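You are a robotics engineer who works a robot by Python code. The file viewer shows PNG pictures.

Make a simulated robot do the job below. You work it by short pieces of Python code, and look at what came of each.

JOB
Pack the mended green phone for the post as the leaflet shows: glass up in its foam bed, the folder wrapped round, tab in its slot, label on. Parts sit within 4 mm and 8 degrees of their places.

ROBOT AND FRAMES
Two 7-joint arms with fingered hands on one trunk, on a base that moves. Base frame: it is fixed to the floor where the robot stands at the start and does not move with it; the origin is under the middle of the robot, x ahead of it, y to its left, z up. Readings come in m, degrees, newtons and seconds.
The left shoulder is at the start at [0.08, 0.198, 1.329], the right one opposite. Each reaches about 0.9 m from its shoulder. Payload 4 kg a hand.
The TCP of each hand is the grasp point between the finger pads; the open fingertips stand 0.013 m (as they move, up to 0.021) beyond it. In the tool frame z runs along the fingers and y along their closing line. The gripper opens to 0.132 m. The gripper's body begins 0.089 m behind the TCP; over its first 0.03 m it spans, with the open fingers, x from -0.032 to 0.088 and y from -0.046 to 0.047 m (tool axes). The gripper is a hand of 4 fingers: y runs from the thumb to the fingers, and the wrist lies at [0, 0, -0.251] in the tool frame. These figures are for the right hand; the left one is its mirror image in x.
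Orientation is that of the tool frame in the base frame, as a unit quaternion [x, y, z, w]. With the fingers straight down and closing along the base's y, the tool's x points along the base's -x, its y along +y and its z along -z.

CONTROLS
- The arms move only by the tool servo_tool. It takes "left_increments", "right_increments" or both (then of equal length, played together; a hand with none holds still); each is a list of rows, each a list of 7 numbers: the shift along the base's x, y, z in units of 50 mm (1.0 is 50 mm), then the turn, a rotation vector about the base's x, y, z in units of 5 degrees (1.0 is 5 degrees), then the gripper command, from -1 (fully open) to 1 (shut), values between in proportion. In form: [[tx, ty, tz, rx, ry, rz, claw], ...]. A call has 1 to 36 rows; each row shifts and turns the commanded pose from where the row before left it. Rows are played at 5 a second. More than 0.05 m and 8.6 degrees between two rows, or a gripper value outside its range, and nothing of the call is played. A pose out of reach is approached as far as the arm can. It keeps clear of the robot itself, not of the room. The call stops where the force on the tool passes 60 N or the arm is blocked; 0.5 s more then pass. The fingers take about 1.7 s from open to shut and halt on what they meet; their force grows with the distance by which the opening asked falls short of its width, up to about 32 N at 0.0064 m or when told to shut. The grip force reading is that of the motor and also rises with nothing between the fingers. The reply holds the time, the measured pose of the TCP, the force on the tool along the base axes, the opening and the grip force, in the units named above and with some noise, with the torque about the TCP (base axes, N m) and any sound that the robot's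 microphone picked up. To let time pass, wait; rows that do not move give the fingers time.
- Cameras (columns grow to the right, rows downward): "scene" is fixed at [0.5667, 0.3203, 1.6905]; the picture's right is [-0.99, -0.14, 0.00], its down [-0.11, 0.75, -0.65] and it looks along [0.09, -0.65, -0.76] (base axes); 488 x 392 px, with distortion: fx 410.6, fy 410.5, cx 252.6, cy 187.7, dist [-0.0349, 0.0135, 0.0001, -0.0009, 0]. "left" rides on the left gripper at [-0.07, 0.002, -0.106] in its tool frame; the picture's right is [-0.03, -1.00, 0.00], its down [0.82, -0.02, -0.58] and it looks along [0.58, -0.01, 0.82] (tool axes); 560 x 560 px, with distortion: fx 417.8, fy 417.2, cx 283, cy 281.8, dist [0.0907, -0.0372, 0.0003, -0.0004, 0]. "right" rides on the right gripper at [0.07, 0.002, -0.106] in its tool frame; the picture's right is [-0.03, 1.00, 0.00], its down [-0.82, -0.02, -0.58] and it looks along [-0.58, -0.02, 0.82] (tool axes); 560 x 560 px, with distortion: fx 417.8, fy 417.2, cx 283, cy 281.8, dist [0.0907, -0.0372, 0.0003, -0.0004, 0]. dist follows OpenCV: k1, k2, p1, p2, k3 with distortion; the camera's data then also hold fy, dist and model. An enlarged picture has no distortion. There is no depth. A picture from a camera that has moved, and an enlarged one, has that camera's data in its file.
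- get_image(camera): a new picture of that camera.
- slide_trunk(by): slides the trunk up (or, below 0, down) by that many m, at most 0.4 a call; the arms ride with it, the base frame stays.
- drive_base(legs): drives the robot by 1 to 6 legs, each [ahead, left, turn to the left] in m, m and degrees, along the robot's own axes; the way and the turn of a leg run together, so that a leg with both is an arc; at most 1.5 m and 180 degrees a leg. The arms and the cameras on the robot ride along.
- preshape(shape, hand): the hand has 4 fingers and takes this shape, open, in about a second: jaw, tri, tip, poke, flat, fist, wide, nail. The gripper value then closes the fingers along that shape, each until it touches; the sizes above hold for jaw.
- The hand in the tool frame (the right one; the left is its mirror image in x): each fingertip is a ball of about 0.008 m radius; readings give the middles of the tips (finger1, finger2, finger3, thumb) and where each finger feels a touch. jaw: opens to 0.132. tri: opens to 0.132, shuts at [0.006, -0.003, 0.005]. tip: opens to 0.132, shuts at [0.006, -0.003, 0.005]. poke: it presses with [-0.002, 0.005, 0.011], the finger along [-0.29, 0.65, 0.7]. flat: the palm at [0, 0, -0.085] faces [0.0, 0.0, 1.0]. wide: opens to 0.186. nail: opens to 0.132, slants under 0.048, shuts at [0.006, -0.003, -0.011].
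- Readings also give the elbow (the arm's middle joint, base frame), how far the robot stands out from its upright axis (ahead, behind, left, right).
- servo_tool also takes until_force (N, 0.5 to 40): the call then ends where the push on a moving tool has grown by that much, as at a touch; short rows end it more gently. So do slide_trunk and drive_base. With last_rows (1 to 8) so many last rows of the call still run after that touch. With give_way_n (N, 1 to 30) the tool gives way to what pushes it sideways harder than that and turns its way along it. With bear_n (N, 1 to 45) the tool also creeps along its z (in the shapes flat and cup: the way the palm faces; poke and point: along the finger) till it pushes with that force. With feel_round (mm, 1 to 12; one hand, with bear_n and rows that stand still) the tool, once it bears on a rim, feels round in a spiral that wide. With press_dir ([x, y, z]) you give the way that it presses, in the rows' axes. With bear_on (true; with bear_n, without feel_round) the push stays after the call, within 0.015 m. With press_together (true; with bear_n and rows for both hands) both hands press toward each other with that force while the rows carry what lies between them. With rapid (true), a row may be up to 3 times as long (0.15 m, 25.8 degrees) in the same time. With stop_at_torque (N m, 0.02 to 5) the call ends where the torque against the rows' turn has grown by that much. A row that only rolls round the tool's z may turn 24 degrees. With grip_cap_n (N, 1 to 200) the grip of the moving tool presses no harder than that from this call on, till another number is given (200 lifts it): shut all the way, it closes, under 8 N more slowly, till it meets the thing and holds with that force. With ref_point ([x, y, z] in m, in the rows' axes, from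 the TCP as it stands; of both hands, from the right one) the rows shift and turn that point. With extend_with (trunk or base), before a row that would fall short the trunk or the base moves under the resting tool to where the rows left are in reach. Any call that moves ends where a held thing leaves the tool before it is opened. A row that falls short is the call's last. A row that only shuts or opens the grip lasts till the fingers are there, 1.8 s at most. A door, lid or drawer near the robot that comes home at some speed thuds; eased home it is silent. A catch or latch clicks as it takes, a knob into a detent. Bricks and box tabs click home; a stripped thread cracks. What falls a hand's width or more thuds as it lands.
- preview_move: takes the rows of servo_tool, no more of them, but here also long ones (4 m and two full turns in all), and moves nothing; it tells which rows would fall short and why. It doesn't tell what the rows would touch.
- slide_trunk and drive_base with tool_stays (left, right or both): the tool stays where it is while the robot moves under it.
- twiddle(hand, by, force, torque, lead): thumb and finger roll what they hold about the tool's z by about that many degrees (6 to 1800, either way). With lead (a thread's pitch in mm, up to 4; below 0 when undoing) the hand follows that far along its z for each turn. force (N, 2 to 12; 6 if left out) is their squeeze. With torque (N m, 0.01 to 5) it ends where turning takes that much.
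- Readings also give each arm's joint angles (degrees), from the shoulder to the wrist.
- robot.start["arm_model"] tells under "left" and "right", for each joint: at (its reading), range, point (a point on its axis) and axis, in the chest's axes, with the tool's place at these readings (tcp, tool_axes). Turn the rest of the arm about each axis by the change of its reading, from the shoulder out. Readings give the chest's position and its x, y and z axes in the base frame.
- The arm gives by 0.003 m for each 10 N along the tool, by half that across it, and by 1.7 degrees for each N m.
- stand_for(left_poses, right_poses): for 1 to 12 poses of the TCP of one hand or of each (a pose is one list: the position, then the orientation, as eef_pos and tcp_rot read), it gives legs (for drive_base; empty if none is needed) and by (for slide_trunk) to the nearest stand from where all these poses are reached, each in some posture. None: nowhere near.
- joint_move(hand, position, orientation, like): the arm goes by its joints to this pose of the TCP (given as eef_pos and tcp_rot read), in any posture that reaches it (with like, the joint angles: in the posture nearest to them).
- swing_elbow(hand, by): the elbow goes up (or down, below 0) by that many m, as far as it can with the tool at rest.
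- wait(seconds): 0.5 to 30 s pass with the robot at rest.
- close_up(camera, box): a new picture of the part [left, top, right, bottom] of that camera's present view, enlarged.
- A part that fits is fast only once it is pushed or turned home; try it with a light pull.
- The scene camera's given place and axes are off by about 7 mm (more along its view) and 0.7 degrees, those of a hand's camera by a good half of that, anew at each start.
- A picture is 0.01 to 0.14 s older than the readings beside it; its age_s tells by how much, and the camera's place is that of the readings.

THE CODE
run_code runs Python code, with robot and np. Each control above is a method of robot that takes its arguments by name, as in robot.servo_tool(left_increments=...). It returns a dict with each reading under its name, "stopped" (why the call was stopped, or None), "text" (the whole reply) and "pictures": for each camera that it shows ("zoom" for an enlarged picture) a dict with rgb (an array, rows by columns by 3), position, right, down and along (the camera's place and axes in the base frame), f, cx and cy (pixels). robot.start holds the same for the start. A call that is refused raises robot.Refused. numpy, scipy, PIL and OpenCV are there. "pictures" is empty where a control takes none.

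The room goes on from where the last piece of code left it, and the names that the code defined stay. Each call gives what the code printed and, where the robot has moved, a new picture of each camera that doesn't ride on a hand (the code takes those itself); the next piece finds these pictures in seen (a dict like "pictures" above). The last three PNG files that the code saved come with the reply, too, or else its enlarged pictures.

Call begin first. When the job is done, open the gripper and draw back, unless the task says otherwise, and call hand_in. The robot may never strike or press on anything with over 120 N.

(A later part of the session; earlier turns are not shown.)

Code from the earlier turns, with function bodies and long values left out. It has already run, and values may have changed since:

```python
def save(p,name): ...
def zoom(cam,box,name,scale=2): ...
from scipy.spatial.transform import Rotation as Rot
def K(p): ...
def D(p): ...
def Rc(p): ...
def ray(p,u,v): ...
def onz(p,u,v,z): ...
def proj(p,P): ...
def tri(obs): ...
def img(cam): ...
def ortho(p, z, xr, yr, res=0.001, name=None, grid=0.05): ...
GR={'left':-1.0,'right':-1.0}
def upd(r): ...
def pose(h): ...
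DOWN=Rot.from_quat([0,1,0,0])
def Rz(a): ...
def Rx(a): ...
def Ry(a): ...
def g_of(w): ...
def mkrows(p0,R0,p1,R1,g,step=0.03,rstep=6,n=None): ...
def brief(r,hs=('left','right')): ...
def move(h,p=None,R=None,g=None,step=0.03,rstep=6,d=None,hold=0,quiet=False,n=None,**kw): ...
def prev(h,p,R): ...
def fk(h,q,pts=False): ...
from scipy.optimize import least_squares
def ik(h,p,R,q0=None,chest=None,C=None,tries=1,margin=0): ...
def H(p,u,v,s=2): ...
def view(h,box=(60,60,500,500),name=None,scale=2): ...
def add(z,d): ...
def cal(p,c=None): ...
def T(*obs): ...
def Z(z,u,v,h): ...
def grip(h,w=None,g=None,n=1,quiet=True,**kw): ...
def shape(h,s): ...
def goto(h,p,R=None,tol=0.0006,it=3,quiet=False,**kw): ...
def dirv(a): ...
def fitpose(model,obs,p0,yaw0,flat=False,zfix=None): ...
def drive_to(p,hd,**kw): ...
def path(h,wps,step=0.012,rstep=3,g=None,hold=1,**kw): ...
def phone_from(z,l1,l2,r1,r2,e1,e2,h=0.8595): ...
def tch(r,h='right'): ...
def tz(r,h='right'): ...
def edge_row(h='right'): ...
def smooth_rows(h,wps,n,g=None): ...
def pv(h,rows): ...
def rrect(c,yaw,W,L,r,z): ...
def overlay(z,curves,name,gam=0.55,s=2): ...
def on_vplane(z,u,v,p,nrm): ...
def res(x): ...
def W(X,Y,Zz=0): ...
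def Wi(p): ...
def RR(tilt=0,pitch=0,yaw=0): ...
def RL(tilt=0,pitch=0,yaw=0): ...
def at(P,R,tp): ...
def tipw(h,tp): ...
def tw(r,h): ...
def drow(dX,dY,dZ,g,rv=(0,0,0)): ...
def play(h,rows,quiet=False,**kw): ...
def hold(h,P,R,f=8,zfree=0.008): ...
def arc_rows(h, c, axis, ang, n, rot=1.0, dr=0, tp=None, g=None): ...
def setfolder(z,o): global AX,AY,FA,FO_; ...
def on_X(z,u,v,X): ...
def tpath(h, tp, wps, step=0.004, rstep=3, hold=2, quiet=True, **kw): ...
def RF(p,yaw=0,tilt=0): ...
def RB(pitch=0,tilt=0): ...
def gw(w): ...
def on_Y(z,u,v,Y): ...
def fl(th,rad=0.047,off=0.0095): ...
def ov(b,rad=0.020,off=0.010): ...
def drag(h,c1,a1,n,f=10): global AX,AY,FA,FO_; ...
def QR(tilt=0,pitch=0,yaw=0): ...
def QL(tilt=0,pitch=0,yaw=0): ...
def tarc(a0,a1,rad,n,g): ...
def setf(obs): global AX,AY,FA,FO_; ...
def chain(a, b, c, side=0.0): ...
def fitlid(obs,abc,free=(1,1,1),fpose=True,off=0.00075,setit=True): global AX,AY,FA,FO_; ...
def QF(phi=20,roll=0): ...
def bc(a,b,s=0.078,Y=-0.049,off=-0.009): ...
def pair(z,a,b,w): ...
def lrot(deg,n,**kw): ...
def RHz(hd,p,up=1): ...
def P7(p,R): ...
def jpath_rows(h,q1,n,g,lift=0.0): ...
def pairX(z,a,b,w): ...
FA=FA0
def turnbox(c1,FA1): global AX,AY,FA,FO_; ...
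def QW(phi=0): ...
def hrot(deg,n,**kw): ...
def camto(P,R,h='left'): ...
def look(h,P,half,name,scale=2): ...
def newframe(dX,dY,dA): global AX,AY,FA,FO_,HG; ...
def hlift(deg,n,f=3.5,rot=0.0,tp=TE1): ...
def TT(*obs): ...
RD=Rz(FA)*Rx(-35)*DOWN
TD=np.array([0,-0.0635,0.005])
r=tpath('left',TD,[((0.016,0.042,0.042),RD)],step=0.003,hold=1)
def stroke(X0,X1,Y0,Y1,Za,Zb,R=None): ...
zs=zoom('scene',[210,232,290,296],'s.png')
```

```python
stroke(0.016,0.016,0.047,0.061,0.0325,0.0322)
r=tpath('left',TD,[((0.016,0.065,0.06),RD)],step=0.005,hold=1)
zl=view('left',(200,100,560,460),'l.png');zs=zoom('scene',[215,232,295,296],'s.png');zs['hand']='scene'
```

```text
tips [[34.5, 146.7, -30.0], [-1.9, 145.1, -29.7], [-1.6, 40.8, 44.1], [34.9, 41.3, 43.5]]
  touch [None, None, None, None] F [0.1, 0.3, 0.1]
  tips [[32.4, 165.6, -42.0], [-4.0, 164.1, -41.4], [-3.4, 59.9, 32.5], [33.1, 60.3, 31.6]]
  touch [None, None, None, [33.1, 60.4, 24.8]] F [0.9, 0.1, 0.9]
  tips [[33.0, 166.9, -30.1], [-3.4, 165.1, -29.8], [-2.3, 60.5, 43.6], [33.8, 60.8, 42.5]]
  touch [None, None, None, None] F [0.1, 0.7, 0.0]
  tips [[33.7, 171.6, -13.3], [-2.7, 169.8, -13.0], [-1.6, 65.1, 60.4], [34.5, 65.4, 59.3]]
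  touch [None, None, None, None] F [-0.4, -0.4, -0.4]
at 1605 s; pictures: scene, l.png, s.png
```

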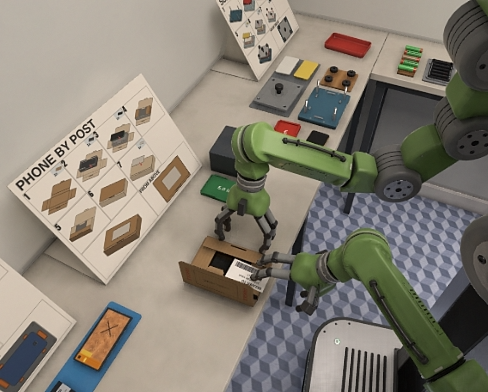

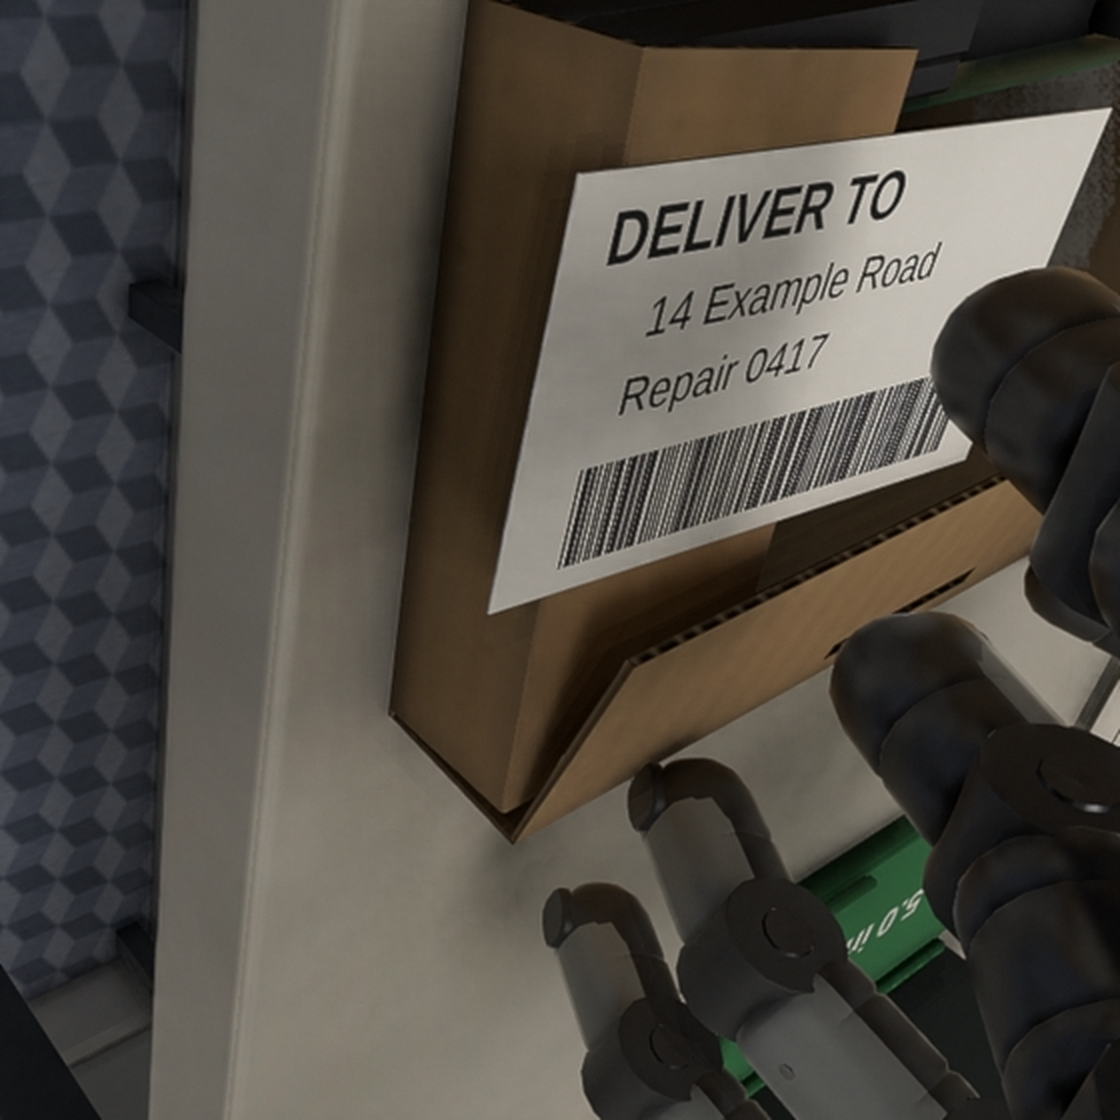

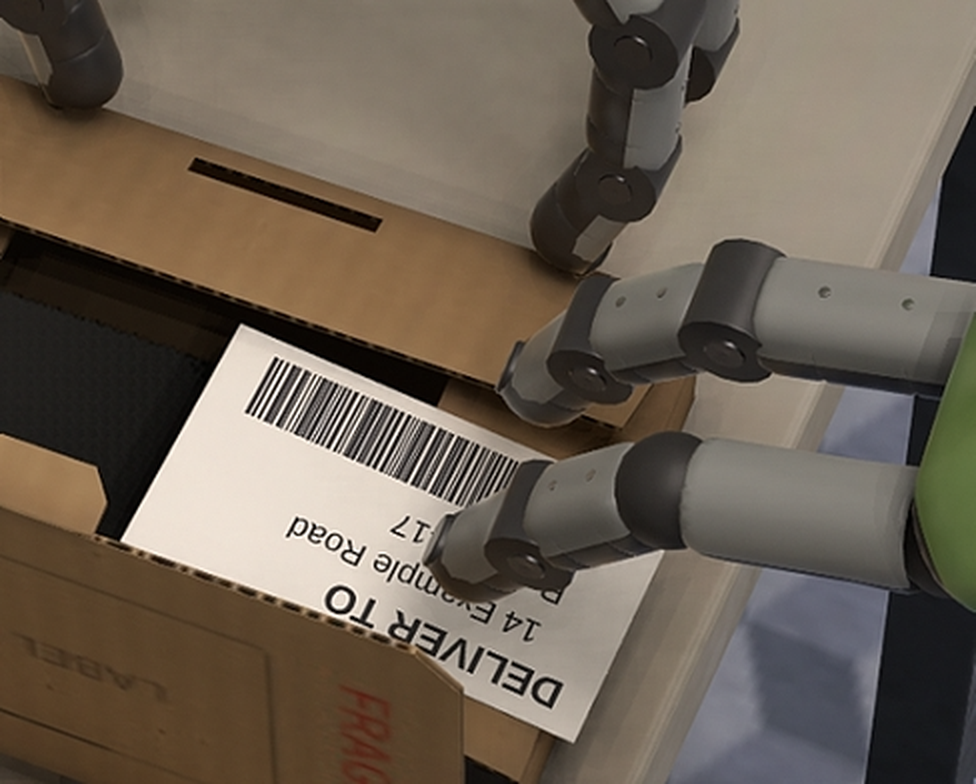

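```python
print('r+',TT((zl,577,174),(zs,573,742)))
print('f-',TT((zl,966,461),(zs,241,325)))
for nm,(u,v,h) in dict(rp=(577,174,0.0235),fp=(488,614,0.0235),rm=(1111,108,0.0285),fm=(966,461,0.0285)).items():
    print(nm,(Wi(Z(zl,u,v,0.8515+h))*1000).round(1))
r=grip('left',0.112,n=1)
RG=Rz(FA)*Rx(-3.5)*DOWN
r=tpath('left',np.zeros(3),[((0.014,0.075,0.075),RD),((0.014,0.043,0.075),RG)],step=0.008,rstep=4,until_force=3)
print(r['stopped'],r['left_joint angles'])
zl=view('left',(80,60,520,500),'l.png');zr=view('right',(150,250,560,520),'r.png')
```

```text
r+ (array([44.1, 86.3, 21.4]), array([0., 0.]))
f- (array([-10.1,   0.9,  29.2]), array([0., 0.]))
rp [45.1 88.7 23.5]
fp [-4.9 91.  23.5]
rm [39.8 -2.4 28.5]
fm [-11.   -0.7  28.5]
  tips [[31.8, 103.7, 66.6], [-4.6, 102.3, 66.1], [-4.5, -25.2, 74.7], [31.6, -24.7, 73.8]]
  touch [None, None, None, None] F [-0.02, 0.07, -0.35]
None [-27.5, -22.4, 62.8, 71.2, 126.1, 138.3, -33.3]
at 1611 s; pictures: scene, l.png, r.png
```

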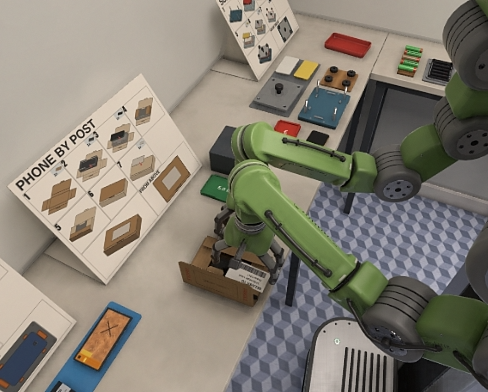

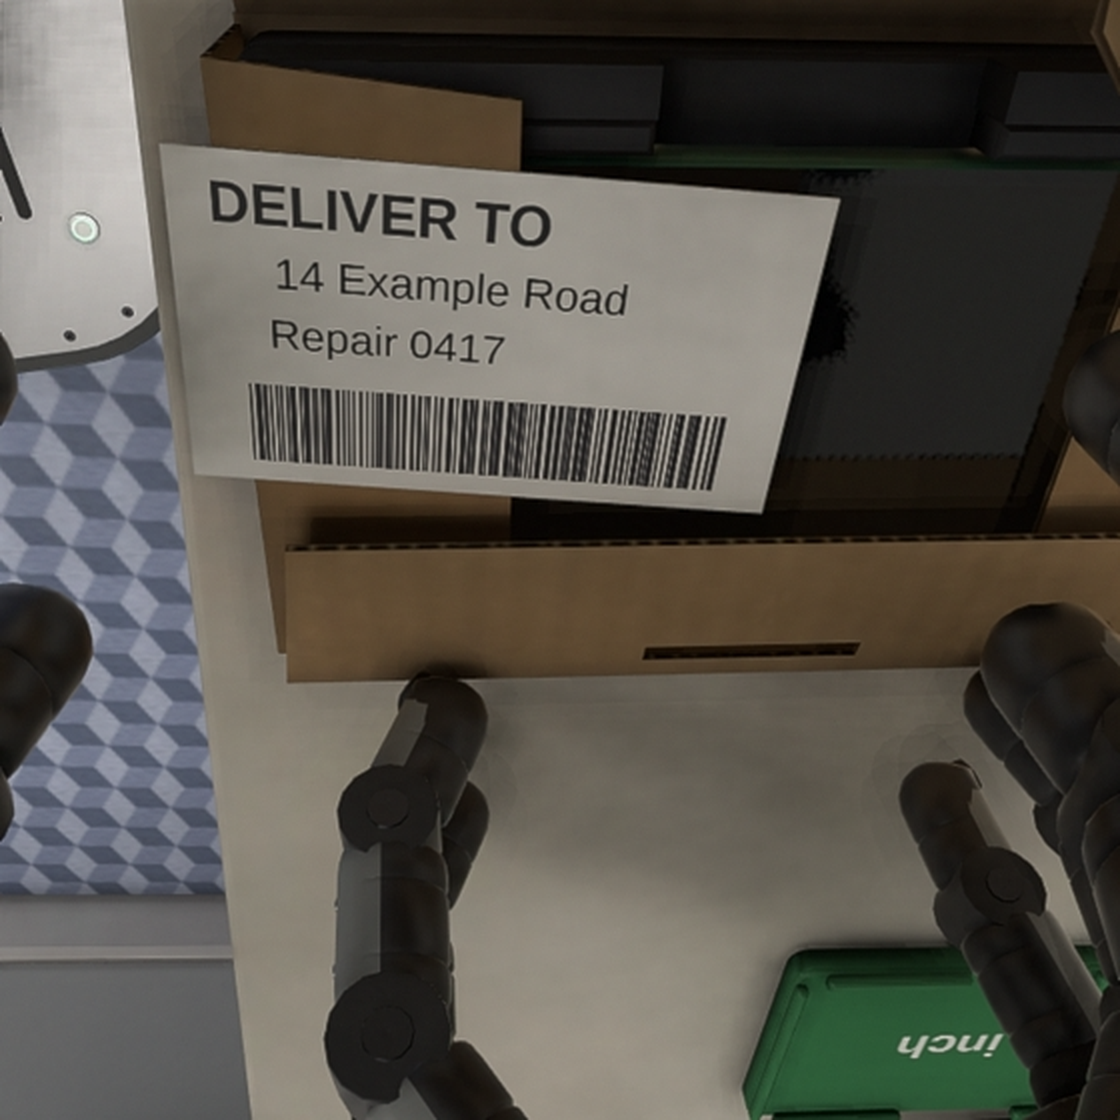

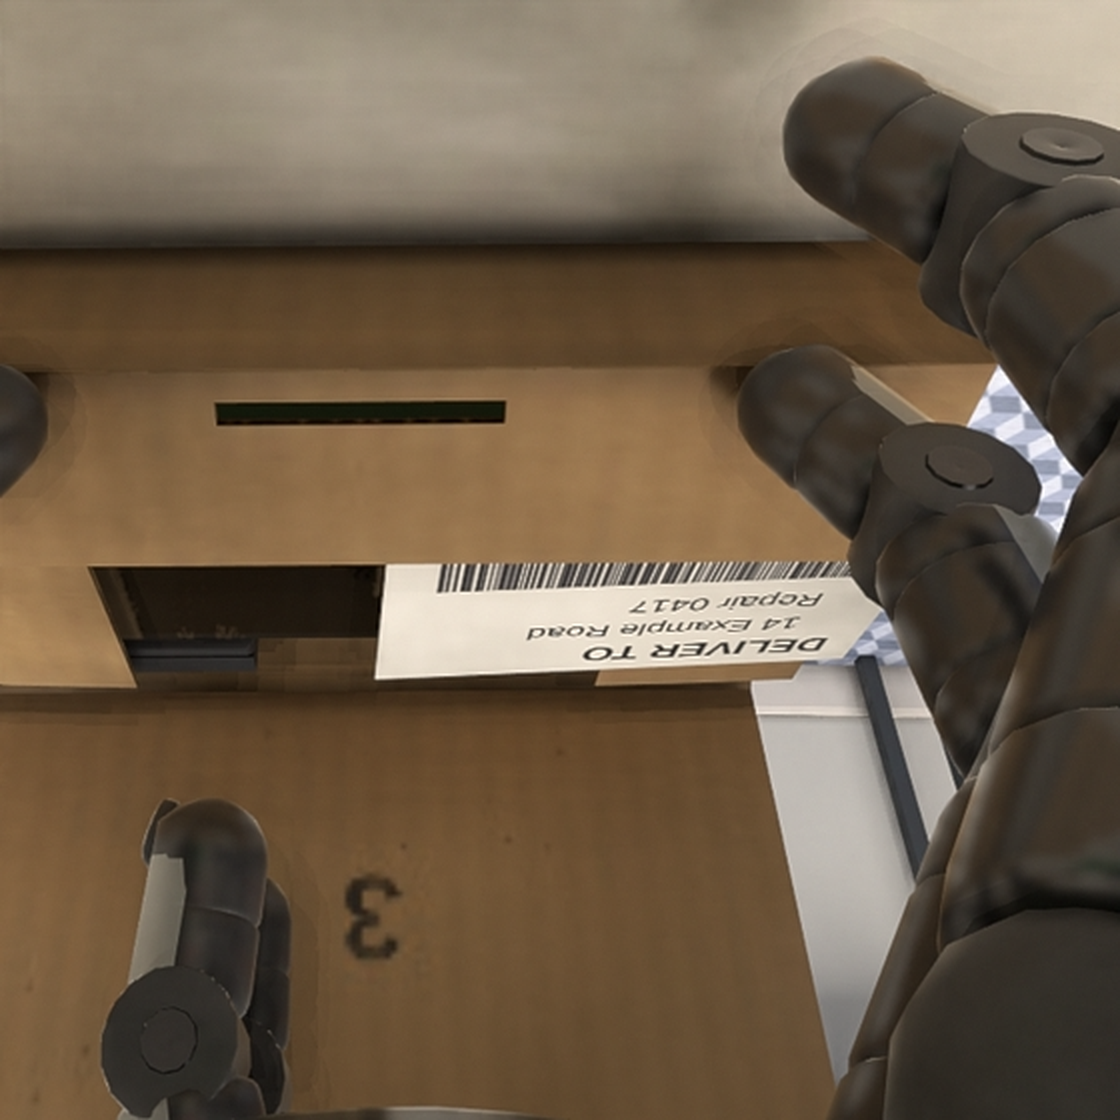

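```python
LC={'r+':[0.025,0.045,0],'f+':[-0.025,0.045,0],'r-':[0.025,-0.045,0],'f-':[-0.025,-0.045,0]}
def fitlab(obs,x0,fixz=None,flat=False):
    def un(x):
        P=np.array(x[:3]);
        if fixz is not None: P[2]=fixz
        return P,(Rz(x[3]) if flat else Rz(x[3])*Rx(x[4])*Ry(x[5]))
    def f(x):
        P,R=un(x);o=[]
        for z,k,u,v in obs:
            c,uu,vv=H(cal(z),u,v);o+=list(proj(c,W(*(P+R.apply(LC[k]))))[0]-[uu,vv])
        return o+list(1e-6*(np.array(x)-x0))
    s=least_squares(f,x0,x_scale=[.001]*3+[1]*3);P,R=un(s.x)
    print('label',(P*1000).round(1),s.x[3:].round(1),'res',np.round(s.fun[:-6],1));return P,R,s.x
LP,LR,lx=fitlab([(zl,'r+',159,143),(zl,'f+',194,475),(zl,'r-',840,198),(zl,'f-',763,514),(zr,'r-',375,680),(zs,'r+',573,742),(zs,'f-',241,325)],np.array([0.017,0.044,0.026,-3,-3,0]))
```

```text
label [17.1 44.2 27.5] [-3.1 -3.9 -0.5] res [-0.3 -1.8 -0.1 -1.2  2.3  0.1  0.3 -0.4  1.3 -1.7  3.4 -2.1 -0.7 -1.8]
at 1611 s; pictures: none, as the robot has not moved
```

```python
RG=Rz(FA-3.1)*Rx(-3.9)*DOWN;TM=np.array([0,0,0.005])
r=grip('left',0.104,n=2)
r=goto('left',at(W(0.018,0.0445,0.050),RG,TM),RG,quiet=True,it=2,step=0.005);tw(r,'left')
r=tpath('left',TM,[((0.018,0.0445,0.033),RG)],step=0.003,until_force=2);print(r['stopped'])
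r=goto('left',at(W(0.018,0.0445,0.029),RG,TM),RG,quiet=True,it=3,step=0.002);tw(r,'left')
zl=view('left',(60,100,500,540),'l.png');zr=view('right',(150,250,560,520),'r.png')
```

```text
tips [[40.4, 102.1, 46.3], [4.4, 104.4, 45.6], [-2.7, -14.9, 52.9], [33.6, -17.8, 54.0]]
  touch [None, None, None, None] F [0.3, -0.2, 1.4]
  tips [[39.5, 103.4, 29.2], [3.4, 105.3, 28.6], [-2.3, -14.0, 36.4], [34.0, -16.5, 37.5]]
  touch [None, None, None, None] F [-0.16, -0.1, -0.06]
None
  tips [[38.1, 104.5, 22.0], [2.0, 106.5, 21.4], [-3.9, -12.8, 28.8], [32.4, -15.4, 29.9]]
  touch [None, None, None, None] F [-0.6, 0.5, -0.1]
at 1621 s; pictures: scene, l.png, r.png
```

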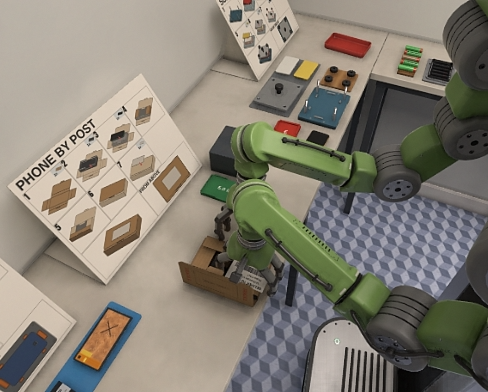

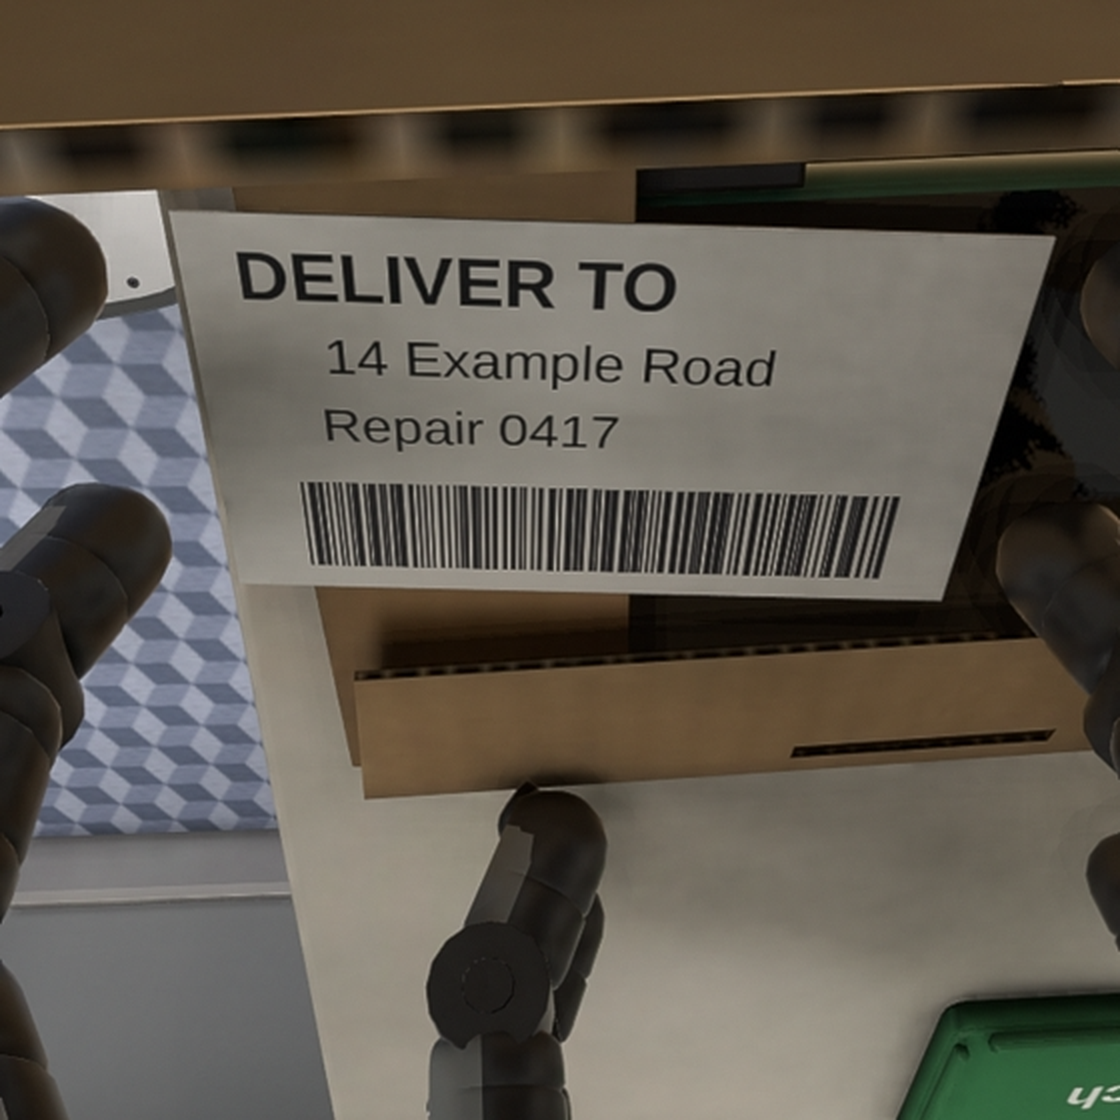

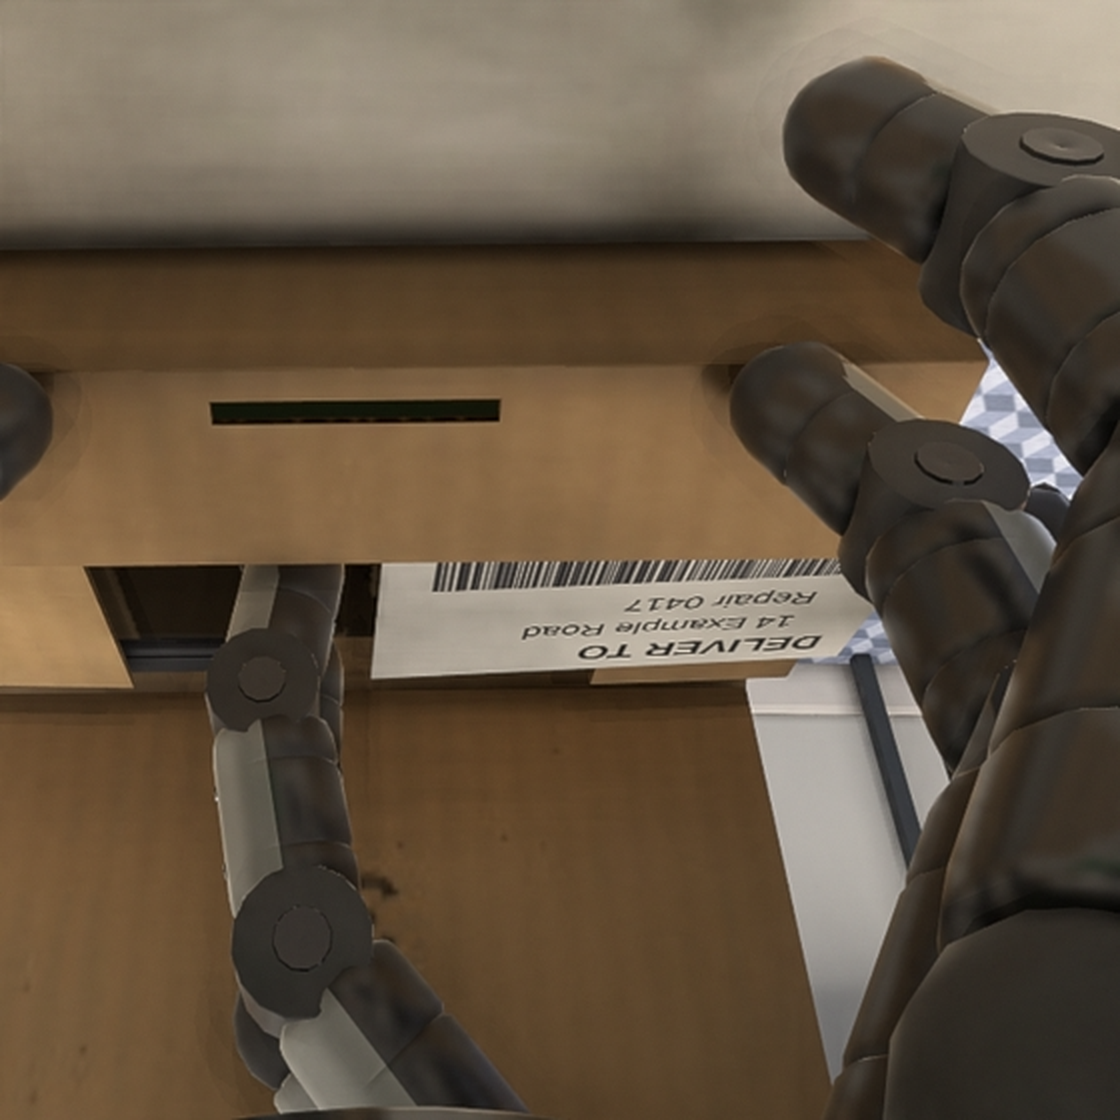

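```python
def mid(r,h='left'):
    p=np.array(r[h+'_eef_pos']);R=Rot.from_quat(r[h+'_tcp_rot']);return (Wi(p+R.apply(TM))*1000).round(1)
for i in range(2):
    r=upd(robot.wait(seconds=0.5));print(mid(r),r['chest position'])
r=play('left',[[0,0,0.0025/0.05/2,0,0,0,GR['left']]]*2+[[0]*6+[GR['left']]]*2,quiet=True);print(mid(r),r['chest position'])
for i in range(3):
    r=upd(robot.wait(seconds=0.5));print(mid(r),r['chest position'])
```

```text
[17.  45.6 26.5] [0.2234, -0.1073, 1.3598]
[16.9 45.7 26.5] [0.2233, -0.1074, 1.3599]
[17.  44.4 29.9] [0.2234, -0.1073, 1.3599]
[17.  44.4 29.9] [0.2236, -0.1073, 1.3599]
[16.9 44.6 29.9] [0.2234, -0.1073, 1.3599]
[16.9 44.4 29.9] [0.2234, -0.1074, 1.3599]
at 1625 s; pictures: scene
```

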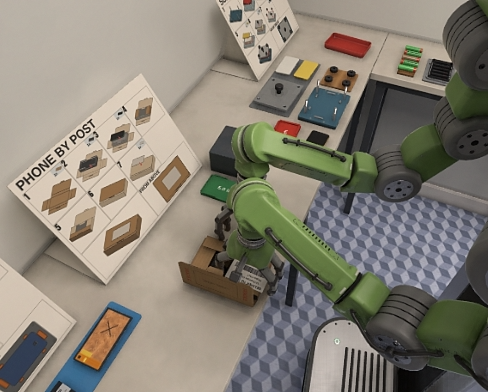

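```python
r=play('left',[[0]*6+[g_of(w)] for w in (0.100,0.097,0.094,0.091,0.088,0.085,0.083,0.083,0.083)],quiet=True,grip_cap_n=3);tw(r,'left');print(mid(r),r['left_grip_width'],r['left_grip_force'],r['stopped'])
zl=view('left',(60,100,500,540),'l.png');zr=view('right',(150,250,560,520),'r.png')
```

```text
tips [[37.1, 93.9, 26.7], [1.8, 94.9, 26.7], [-3.0, -3.5, 33.5], [33.0, -6.0, 32.9]]
  touch [None, None, None, None] F [-0.29, 0.0, 0.07]
[16.9 44.4 30. ] 0.0834 0.2 None
at 1629 s; pictures: scene, l.png, r.png
```

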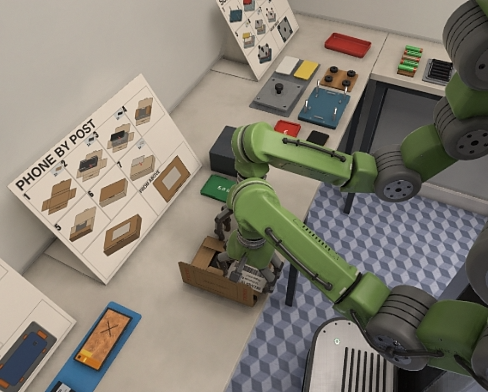

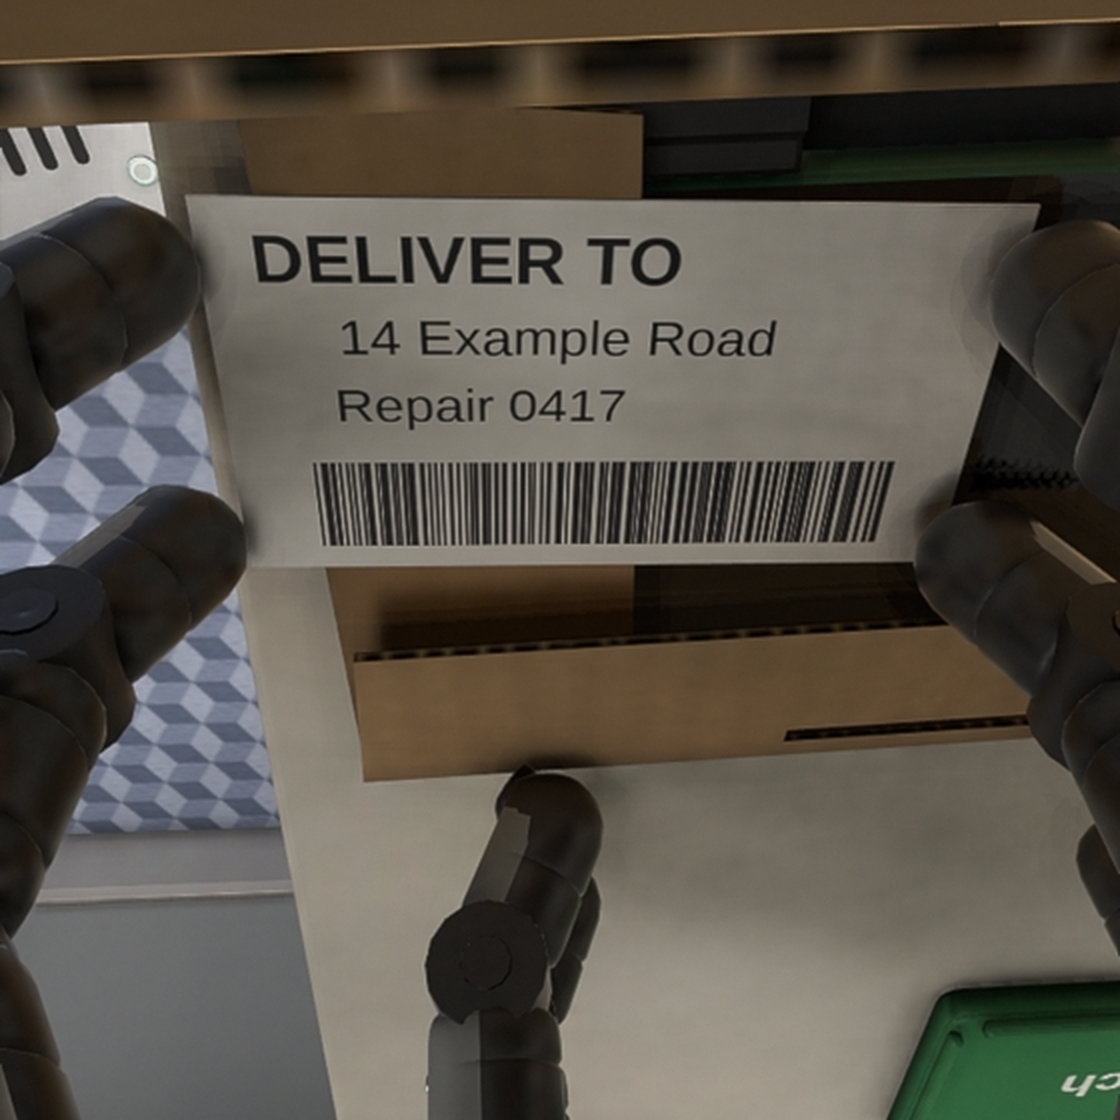

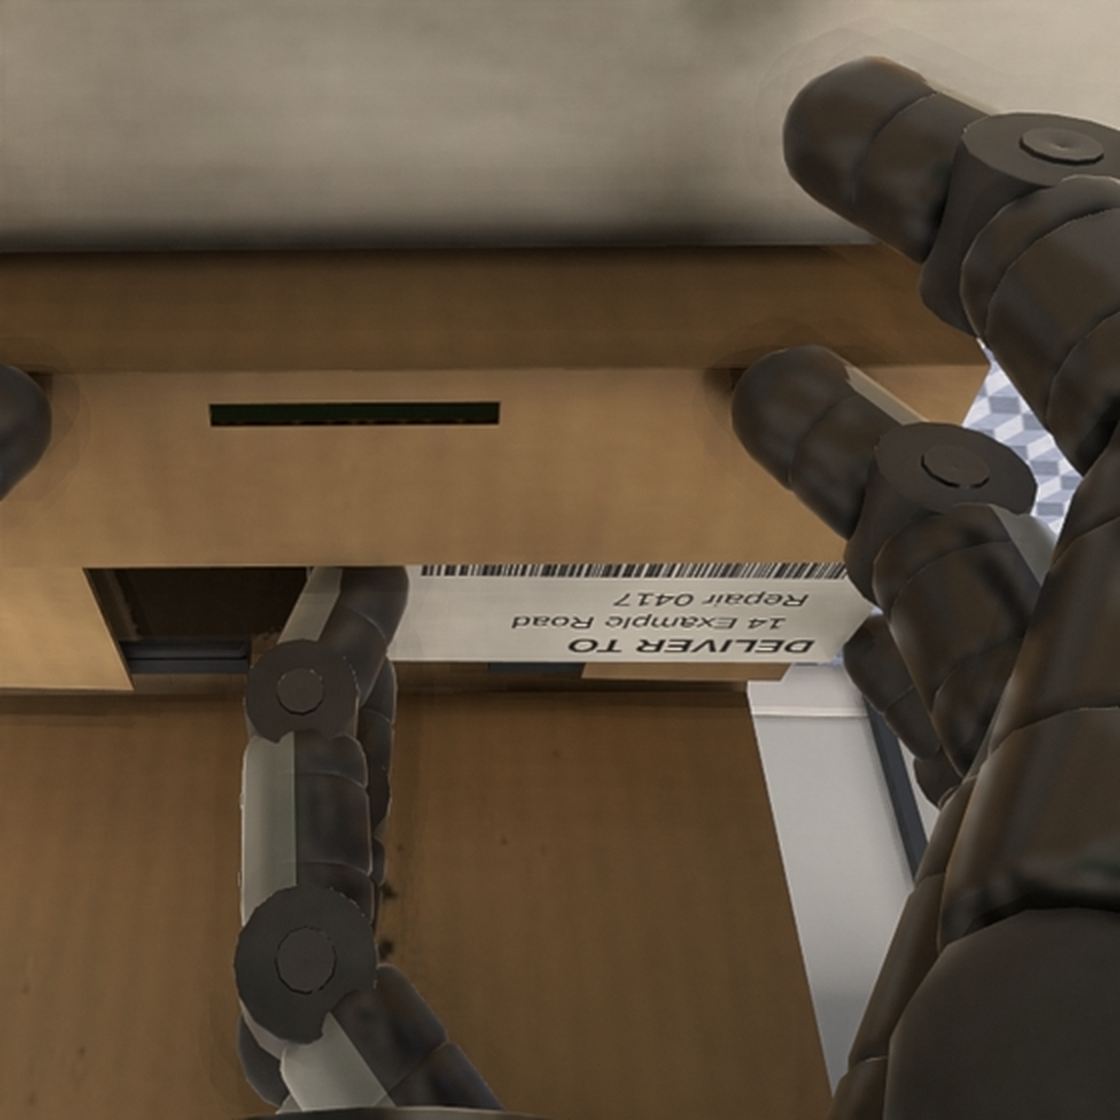

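```python
LP,LR,lx=fitlab([(zl,'r+',186,195),(zl,'f+',245,568),(zl,'r-',1038,204),(zr,'r+',840,662)],np.array([0.017,0.044,0.026,-3,-3,0]))
print(TT((zl,186,195),(zr,840,662)))
zr2=view('right',(230,330,330,430),'r.png')
```

```text
label [17.2 42.4 24. ] [-3.8  1.9 -1.3] res [-1.3  0.2  0.5  0.1 -0.2  0.2 -2.  -0.1]
(array([45. , 85.8, 26.1]), array([0., 0.]))
at 1629 s; pictures: scene, r.png
```

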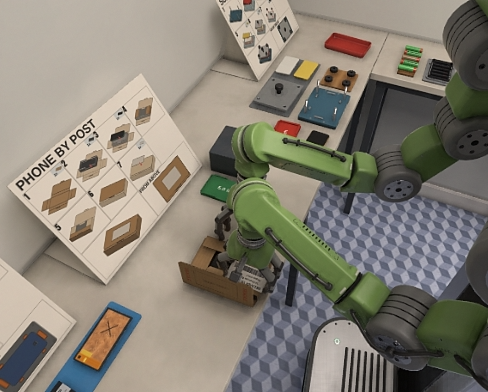

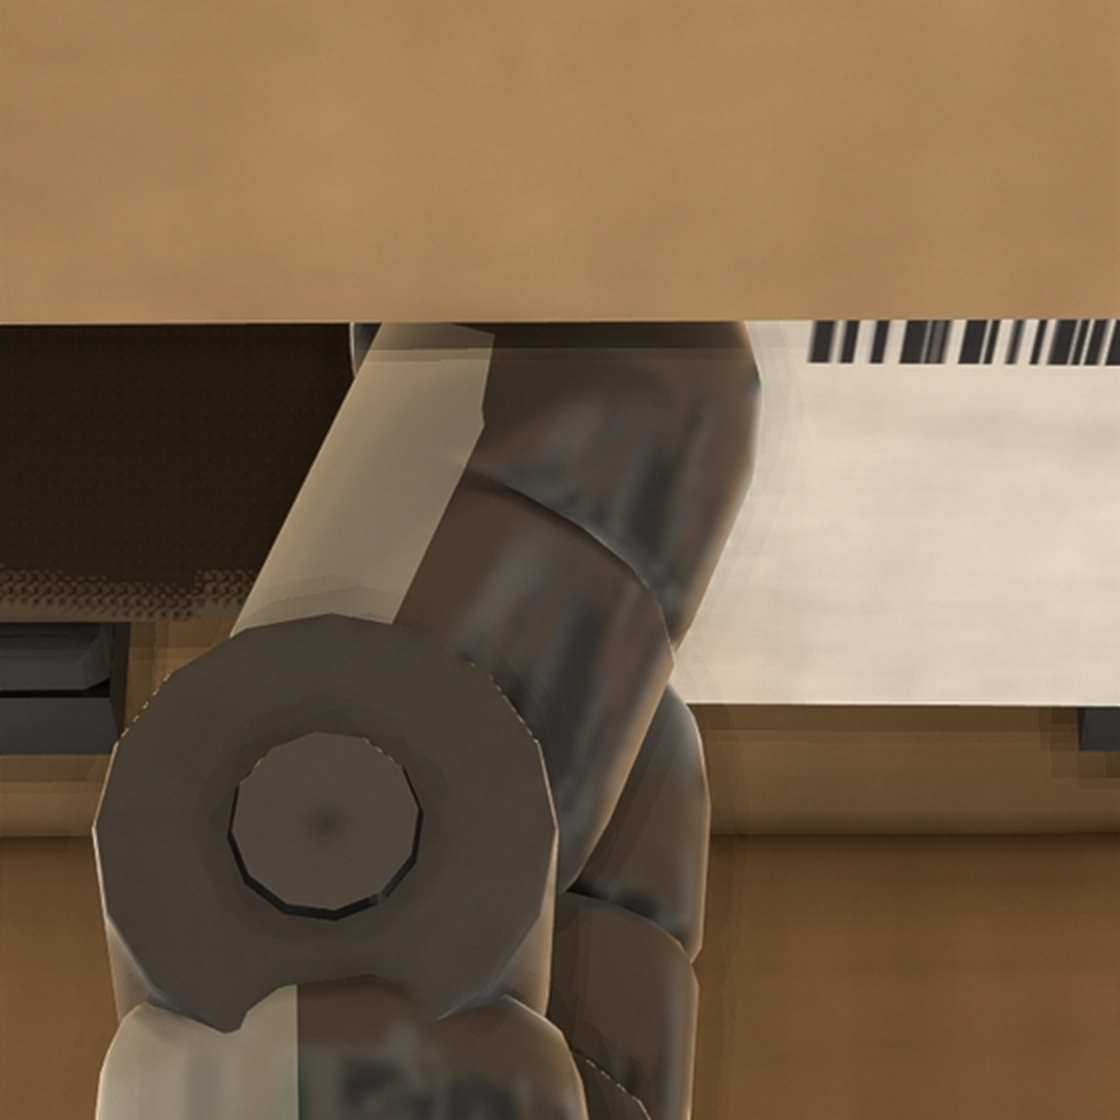

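```python
r=play('left',[[0]*6+[g_of(w)] for w in (0.087,0.091,0.095,0.100,0.104,0.104)],quiet=True);tw(r,'left')
zl=view('left',(60,100,500,540),'l.png');zr=view('right',(200,300,480,480),'r.png')
```

```text
tips [[38.0, 102.0, 25.5], [2.3, 104.0, 25.6], [-4.1, -13.7, 33.1], [31.4, -16.8, 34.1]]
  touch [None, None, None, None] F [0.08, 0.06, -0.19]
at 1633 s; pictures: scene, l.png, r.png
```

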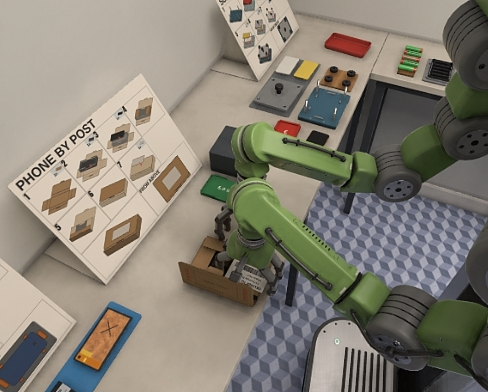

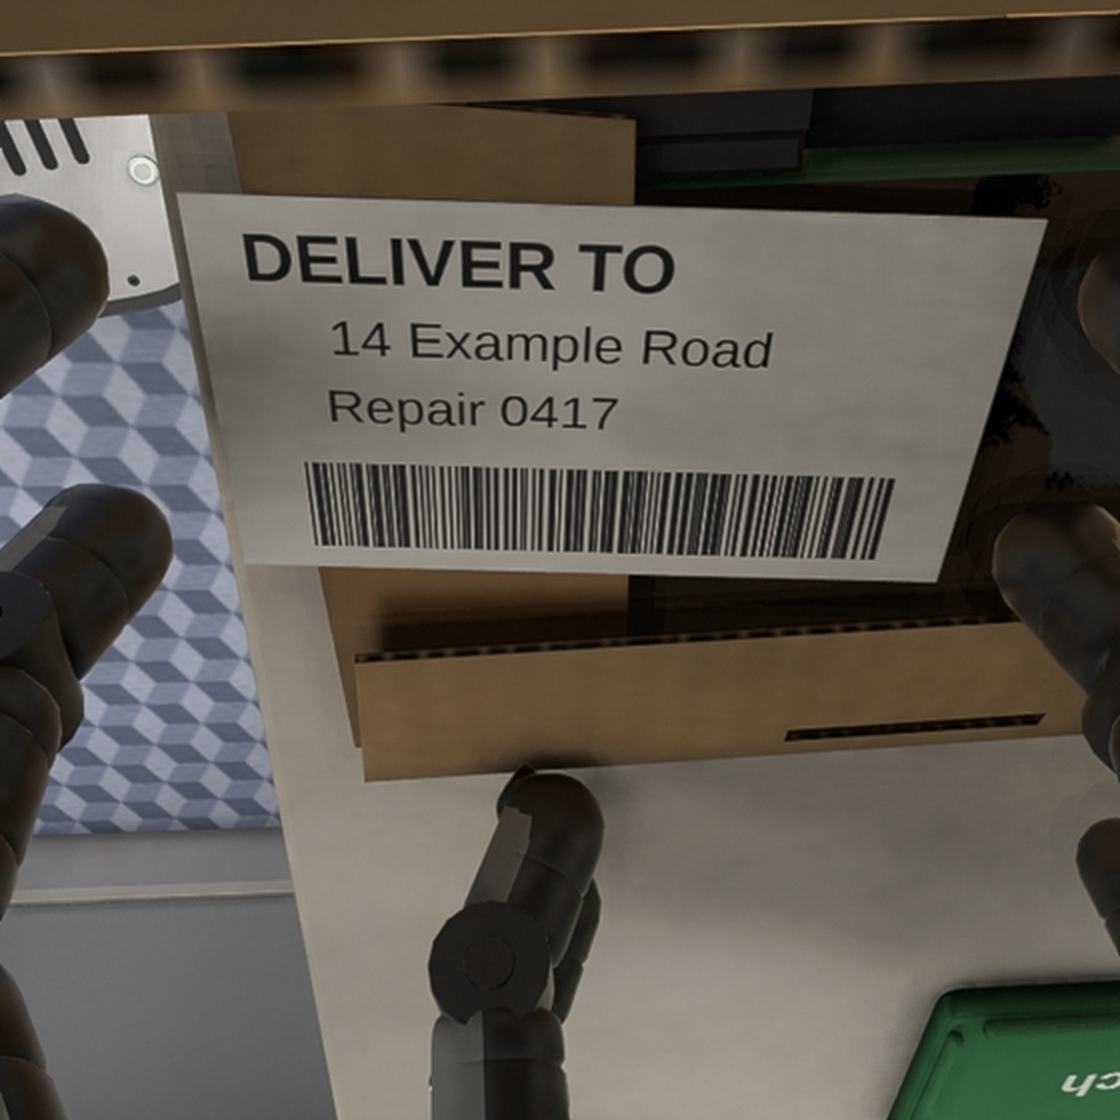

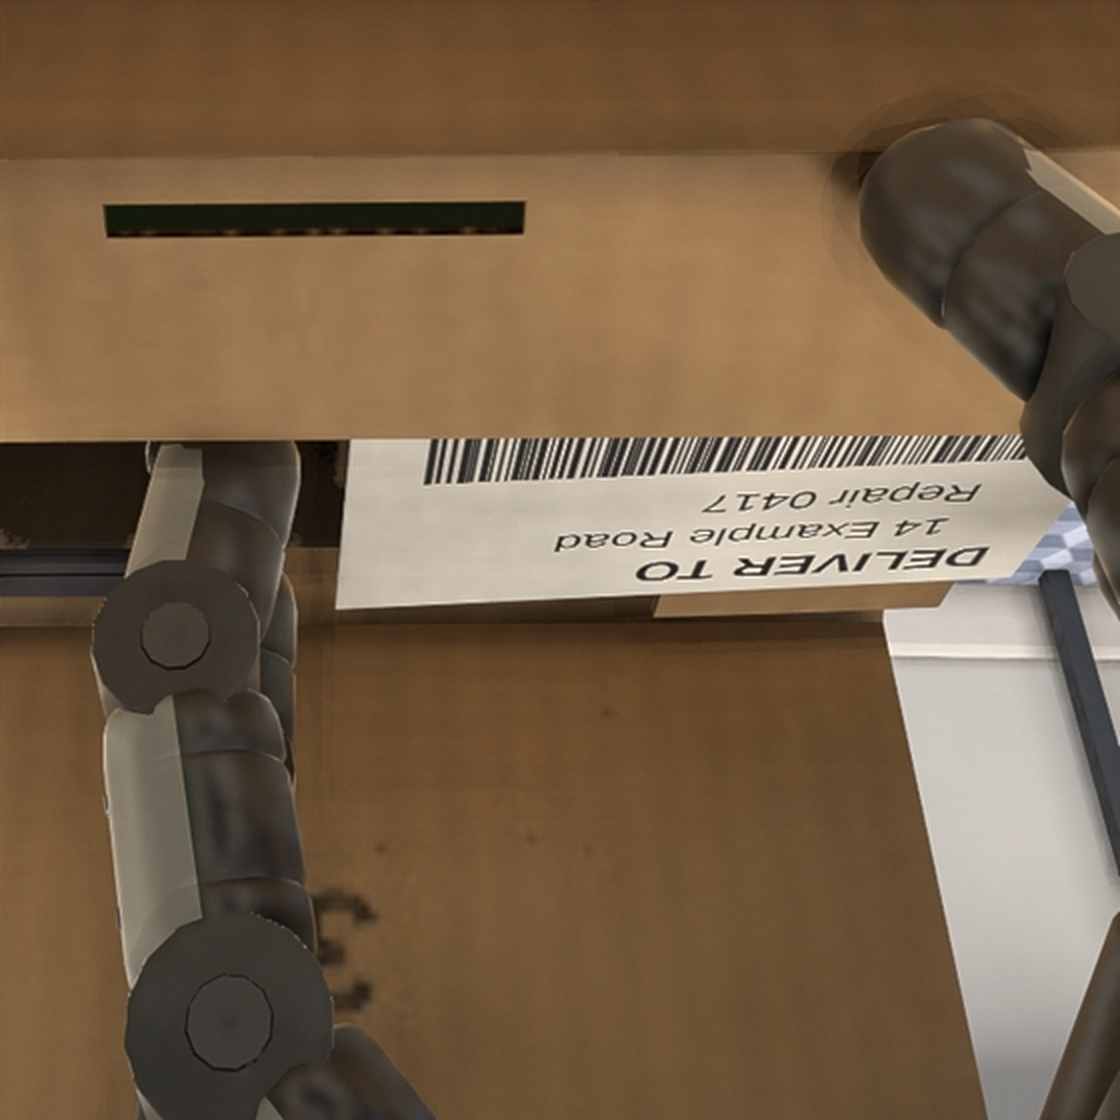

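```python
def nudge(h,target,tp=TM,tol=0.0005,it=5,R=None):
    for i in range(it):
        r=upd(robot.wait(seconds=0.5));p,R0=pose(h);e=W(*target)-(p+R0.apply(tp))
        if np.linalg.norm(e)<tol*1.7 and abs(e[2])<tol: break
        e=e*(0.7 if np.linalg.norm(e)<0.004 else 1);n=int(np.ceil(np.linalg.norm(e)/0.002))
        play(h,[list(e/n/0.05)+[0,0,0,GR[h]]]*n+[[0]*6+[GR[h]]],quiet=True)
    r=upd(robot.wait(seconds=0.5));p,R0=pose(h);print('at',(Wi(p+R0.apply(tp))*1000).round(1),i);return r
r=nudge('left',(0.017,0.0432,0.0337));tw(r,'left')
for ws in ((0.098,0.092,0.086,0.082,0.079,0.079),(0.076,0.073,0.070,0.070),(0.066,0.063,0.063,0.063)):
    r=play('left',[[0]*6+[g_of(w)] for w in ws],quiet=True,grip_cap_n=2);tw(r,'left');print(mid(r),r['left_grip_width'],r['left_grip_force'],r['stopped'])
    if r['left_grip_force']>1: break
zl=view('left',(60,100,500,540),'l.png');zr=view('right',(200,300,480,480),'r.png')
```

```text
at [17.3 43.3 32.2] 4
  tips [[38.6, 100.8, 28.0], [2.5, 103.7, 26.8], [-3.7, -14.9, 35.2], [31.8, -18.0, 36.2]]
  touch [None, None, None, None] F [-0.01, 0.07, -0.27]
t=1641.8 stop=stopped in row 6 (left hand): the held thing left the tool; the commanded pose is now the measured one
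 left p=[ 0.6437 -0.1227  0.889 ] q=[-0.602  0.798 -0.026  0.018] F=[-0.8, 0.4, 1.8] M=[0.0, -0.02, 0.02] w=0.0786 gf=0.0
  # left_mean force: [0.01, 0.15, 0.2] | left_touch: [[-0.0174, 0.0439, 0.0119], -, -, -] | right_mean force: [0.2, -1.92, 9.91] | right_still pressing with: 10 | right_touch: [-, [-0.021, 0.0538, 0.0145], [-0.0208, -0.0533, 0.0141], -] | left joints allow a turn about the tool's z of: [150.0, -210.0] | stopped in row 6 (left hand): the held thing left the tool; the commanded pose is now the measured one
  tips [[37.6, 89.2, 29.0], [1.9, 92.0, 29.8], [-3.6, -2.8, 36.7], [32.4, -5.1, 35.7]]
  touch [[36.7, 85.5, 22.8], None, None, None] F [0.01, 0.15, 0.2]
[17.2 43.1 32.5] 0.0786 0.0 stopped in row 6 (left hand): the held thing left the tool; the commanded pose is now the measured one
  tips [[38.3, 85.2, 31.3], [3.2, 87.7, 31.0], [-2.6, -0.1, 36.9], [34.0, -3.0, 36.6]]
  touch [[38.8, 83.9, 24.4], [2.0, 87.5, 24.0], [1.1, -2.7, 29.3], [34.2, -2.6, 28.2]] F [-0.42, 0.05, 1.53]
[17.9 42.2 33.8] 0.0728 1.9 None
at 1644 s; pictures: scene, l.png, r.png
```

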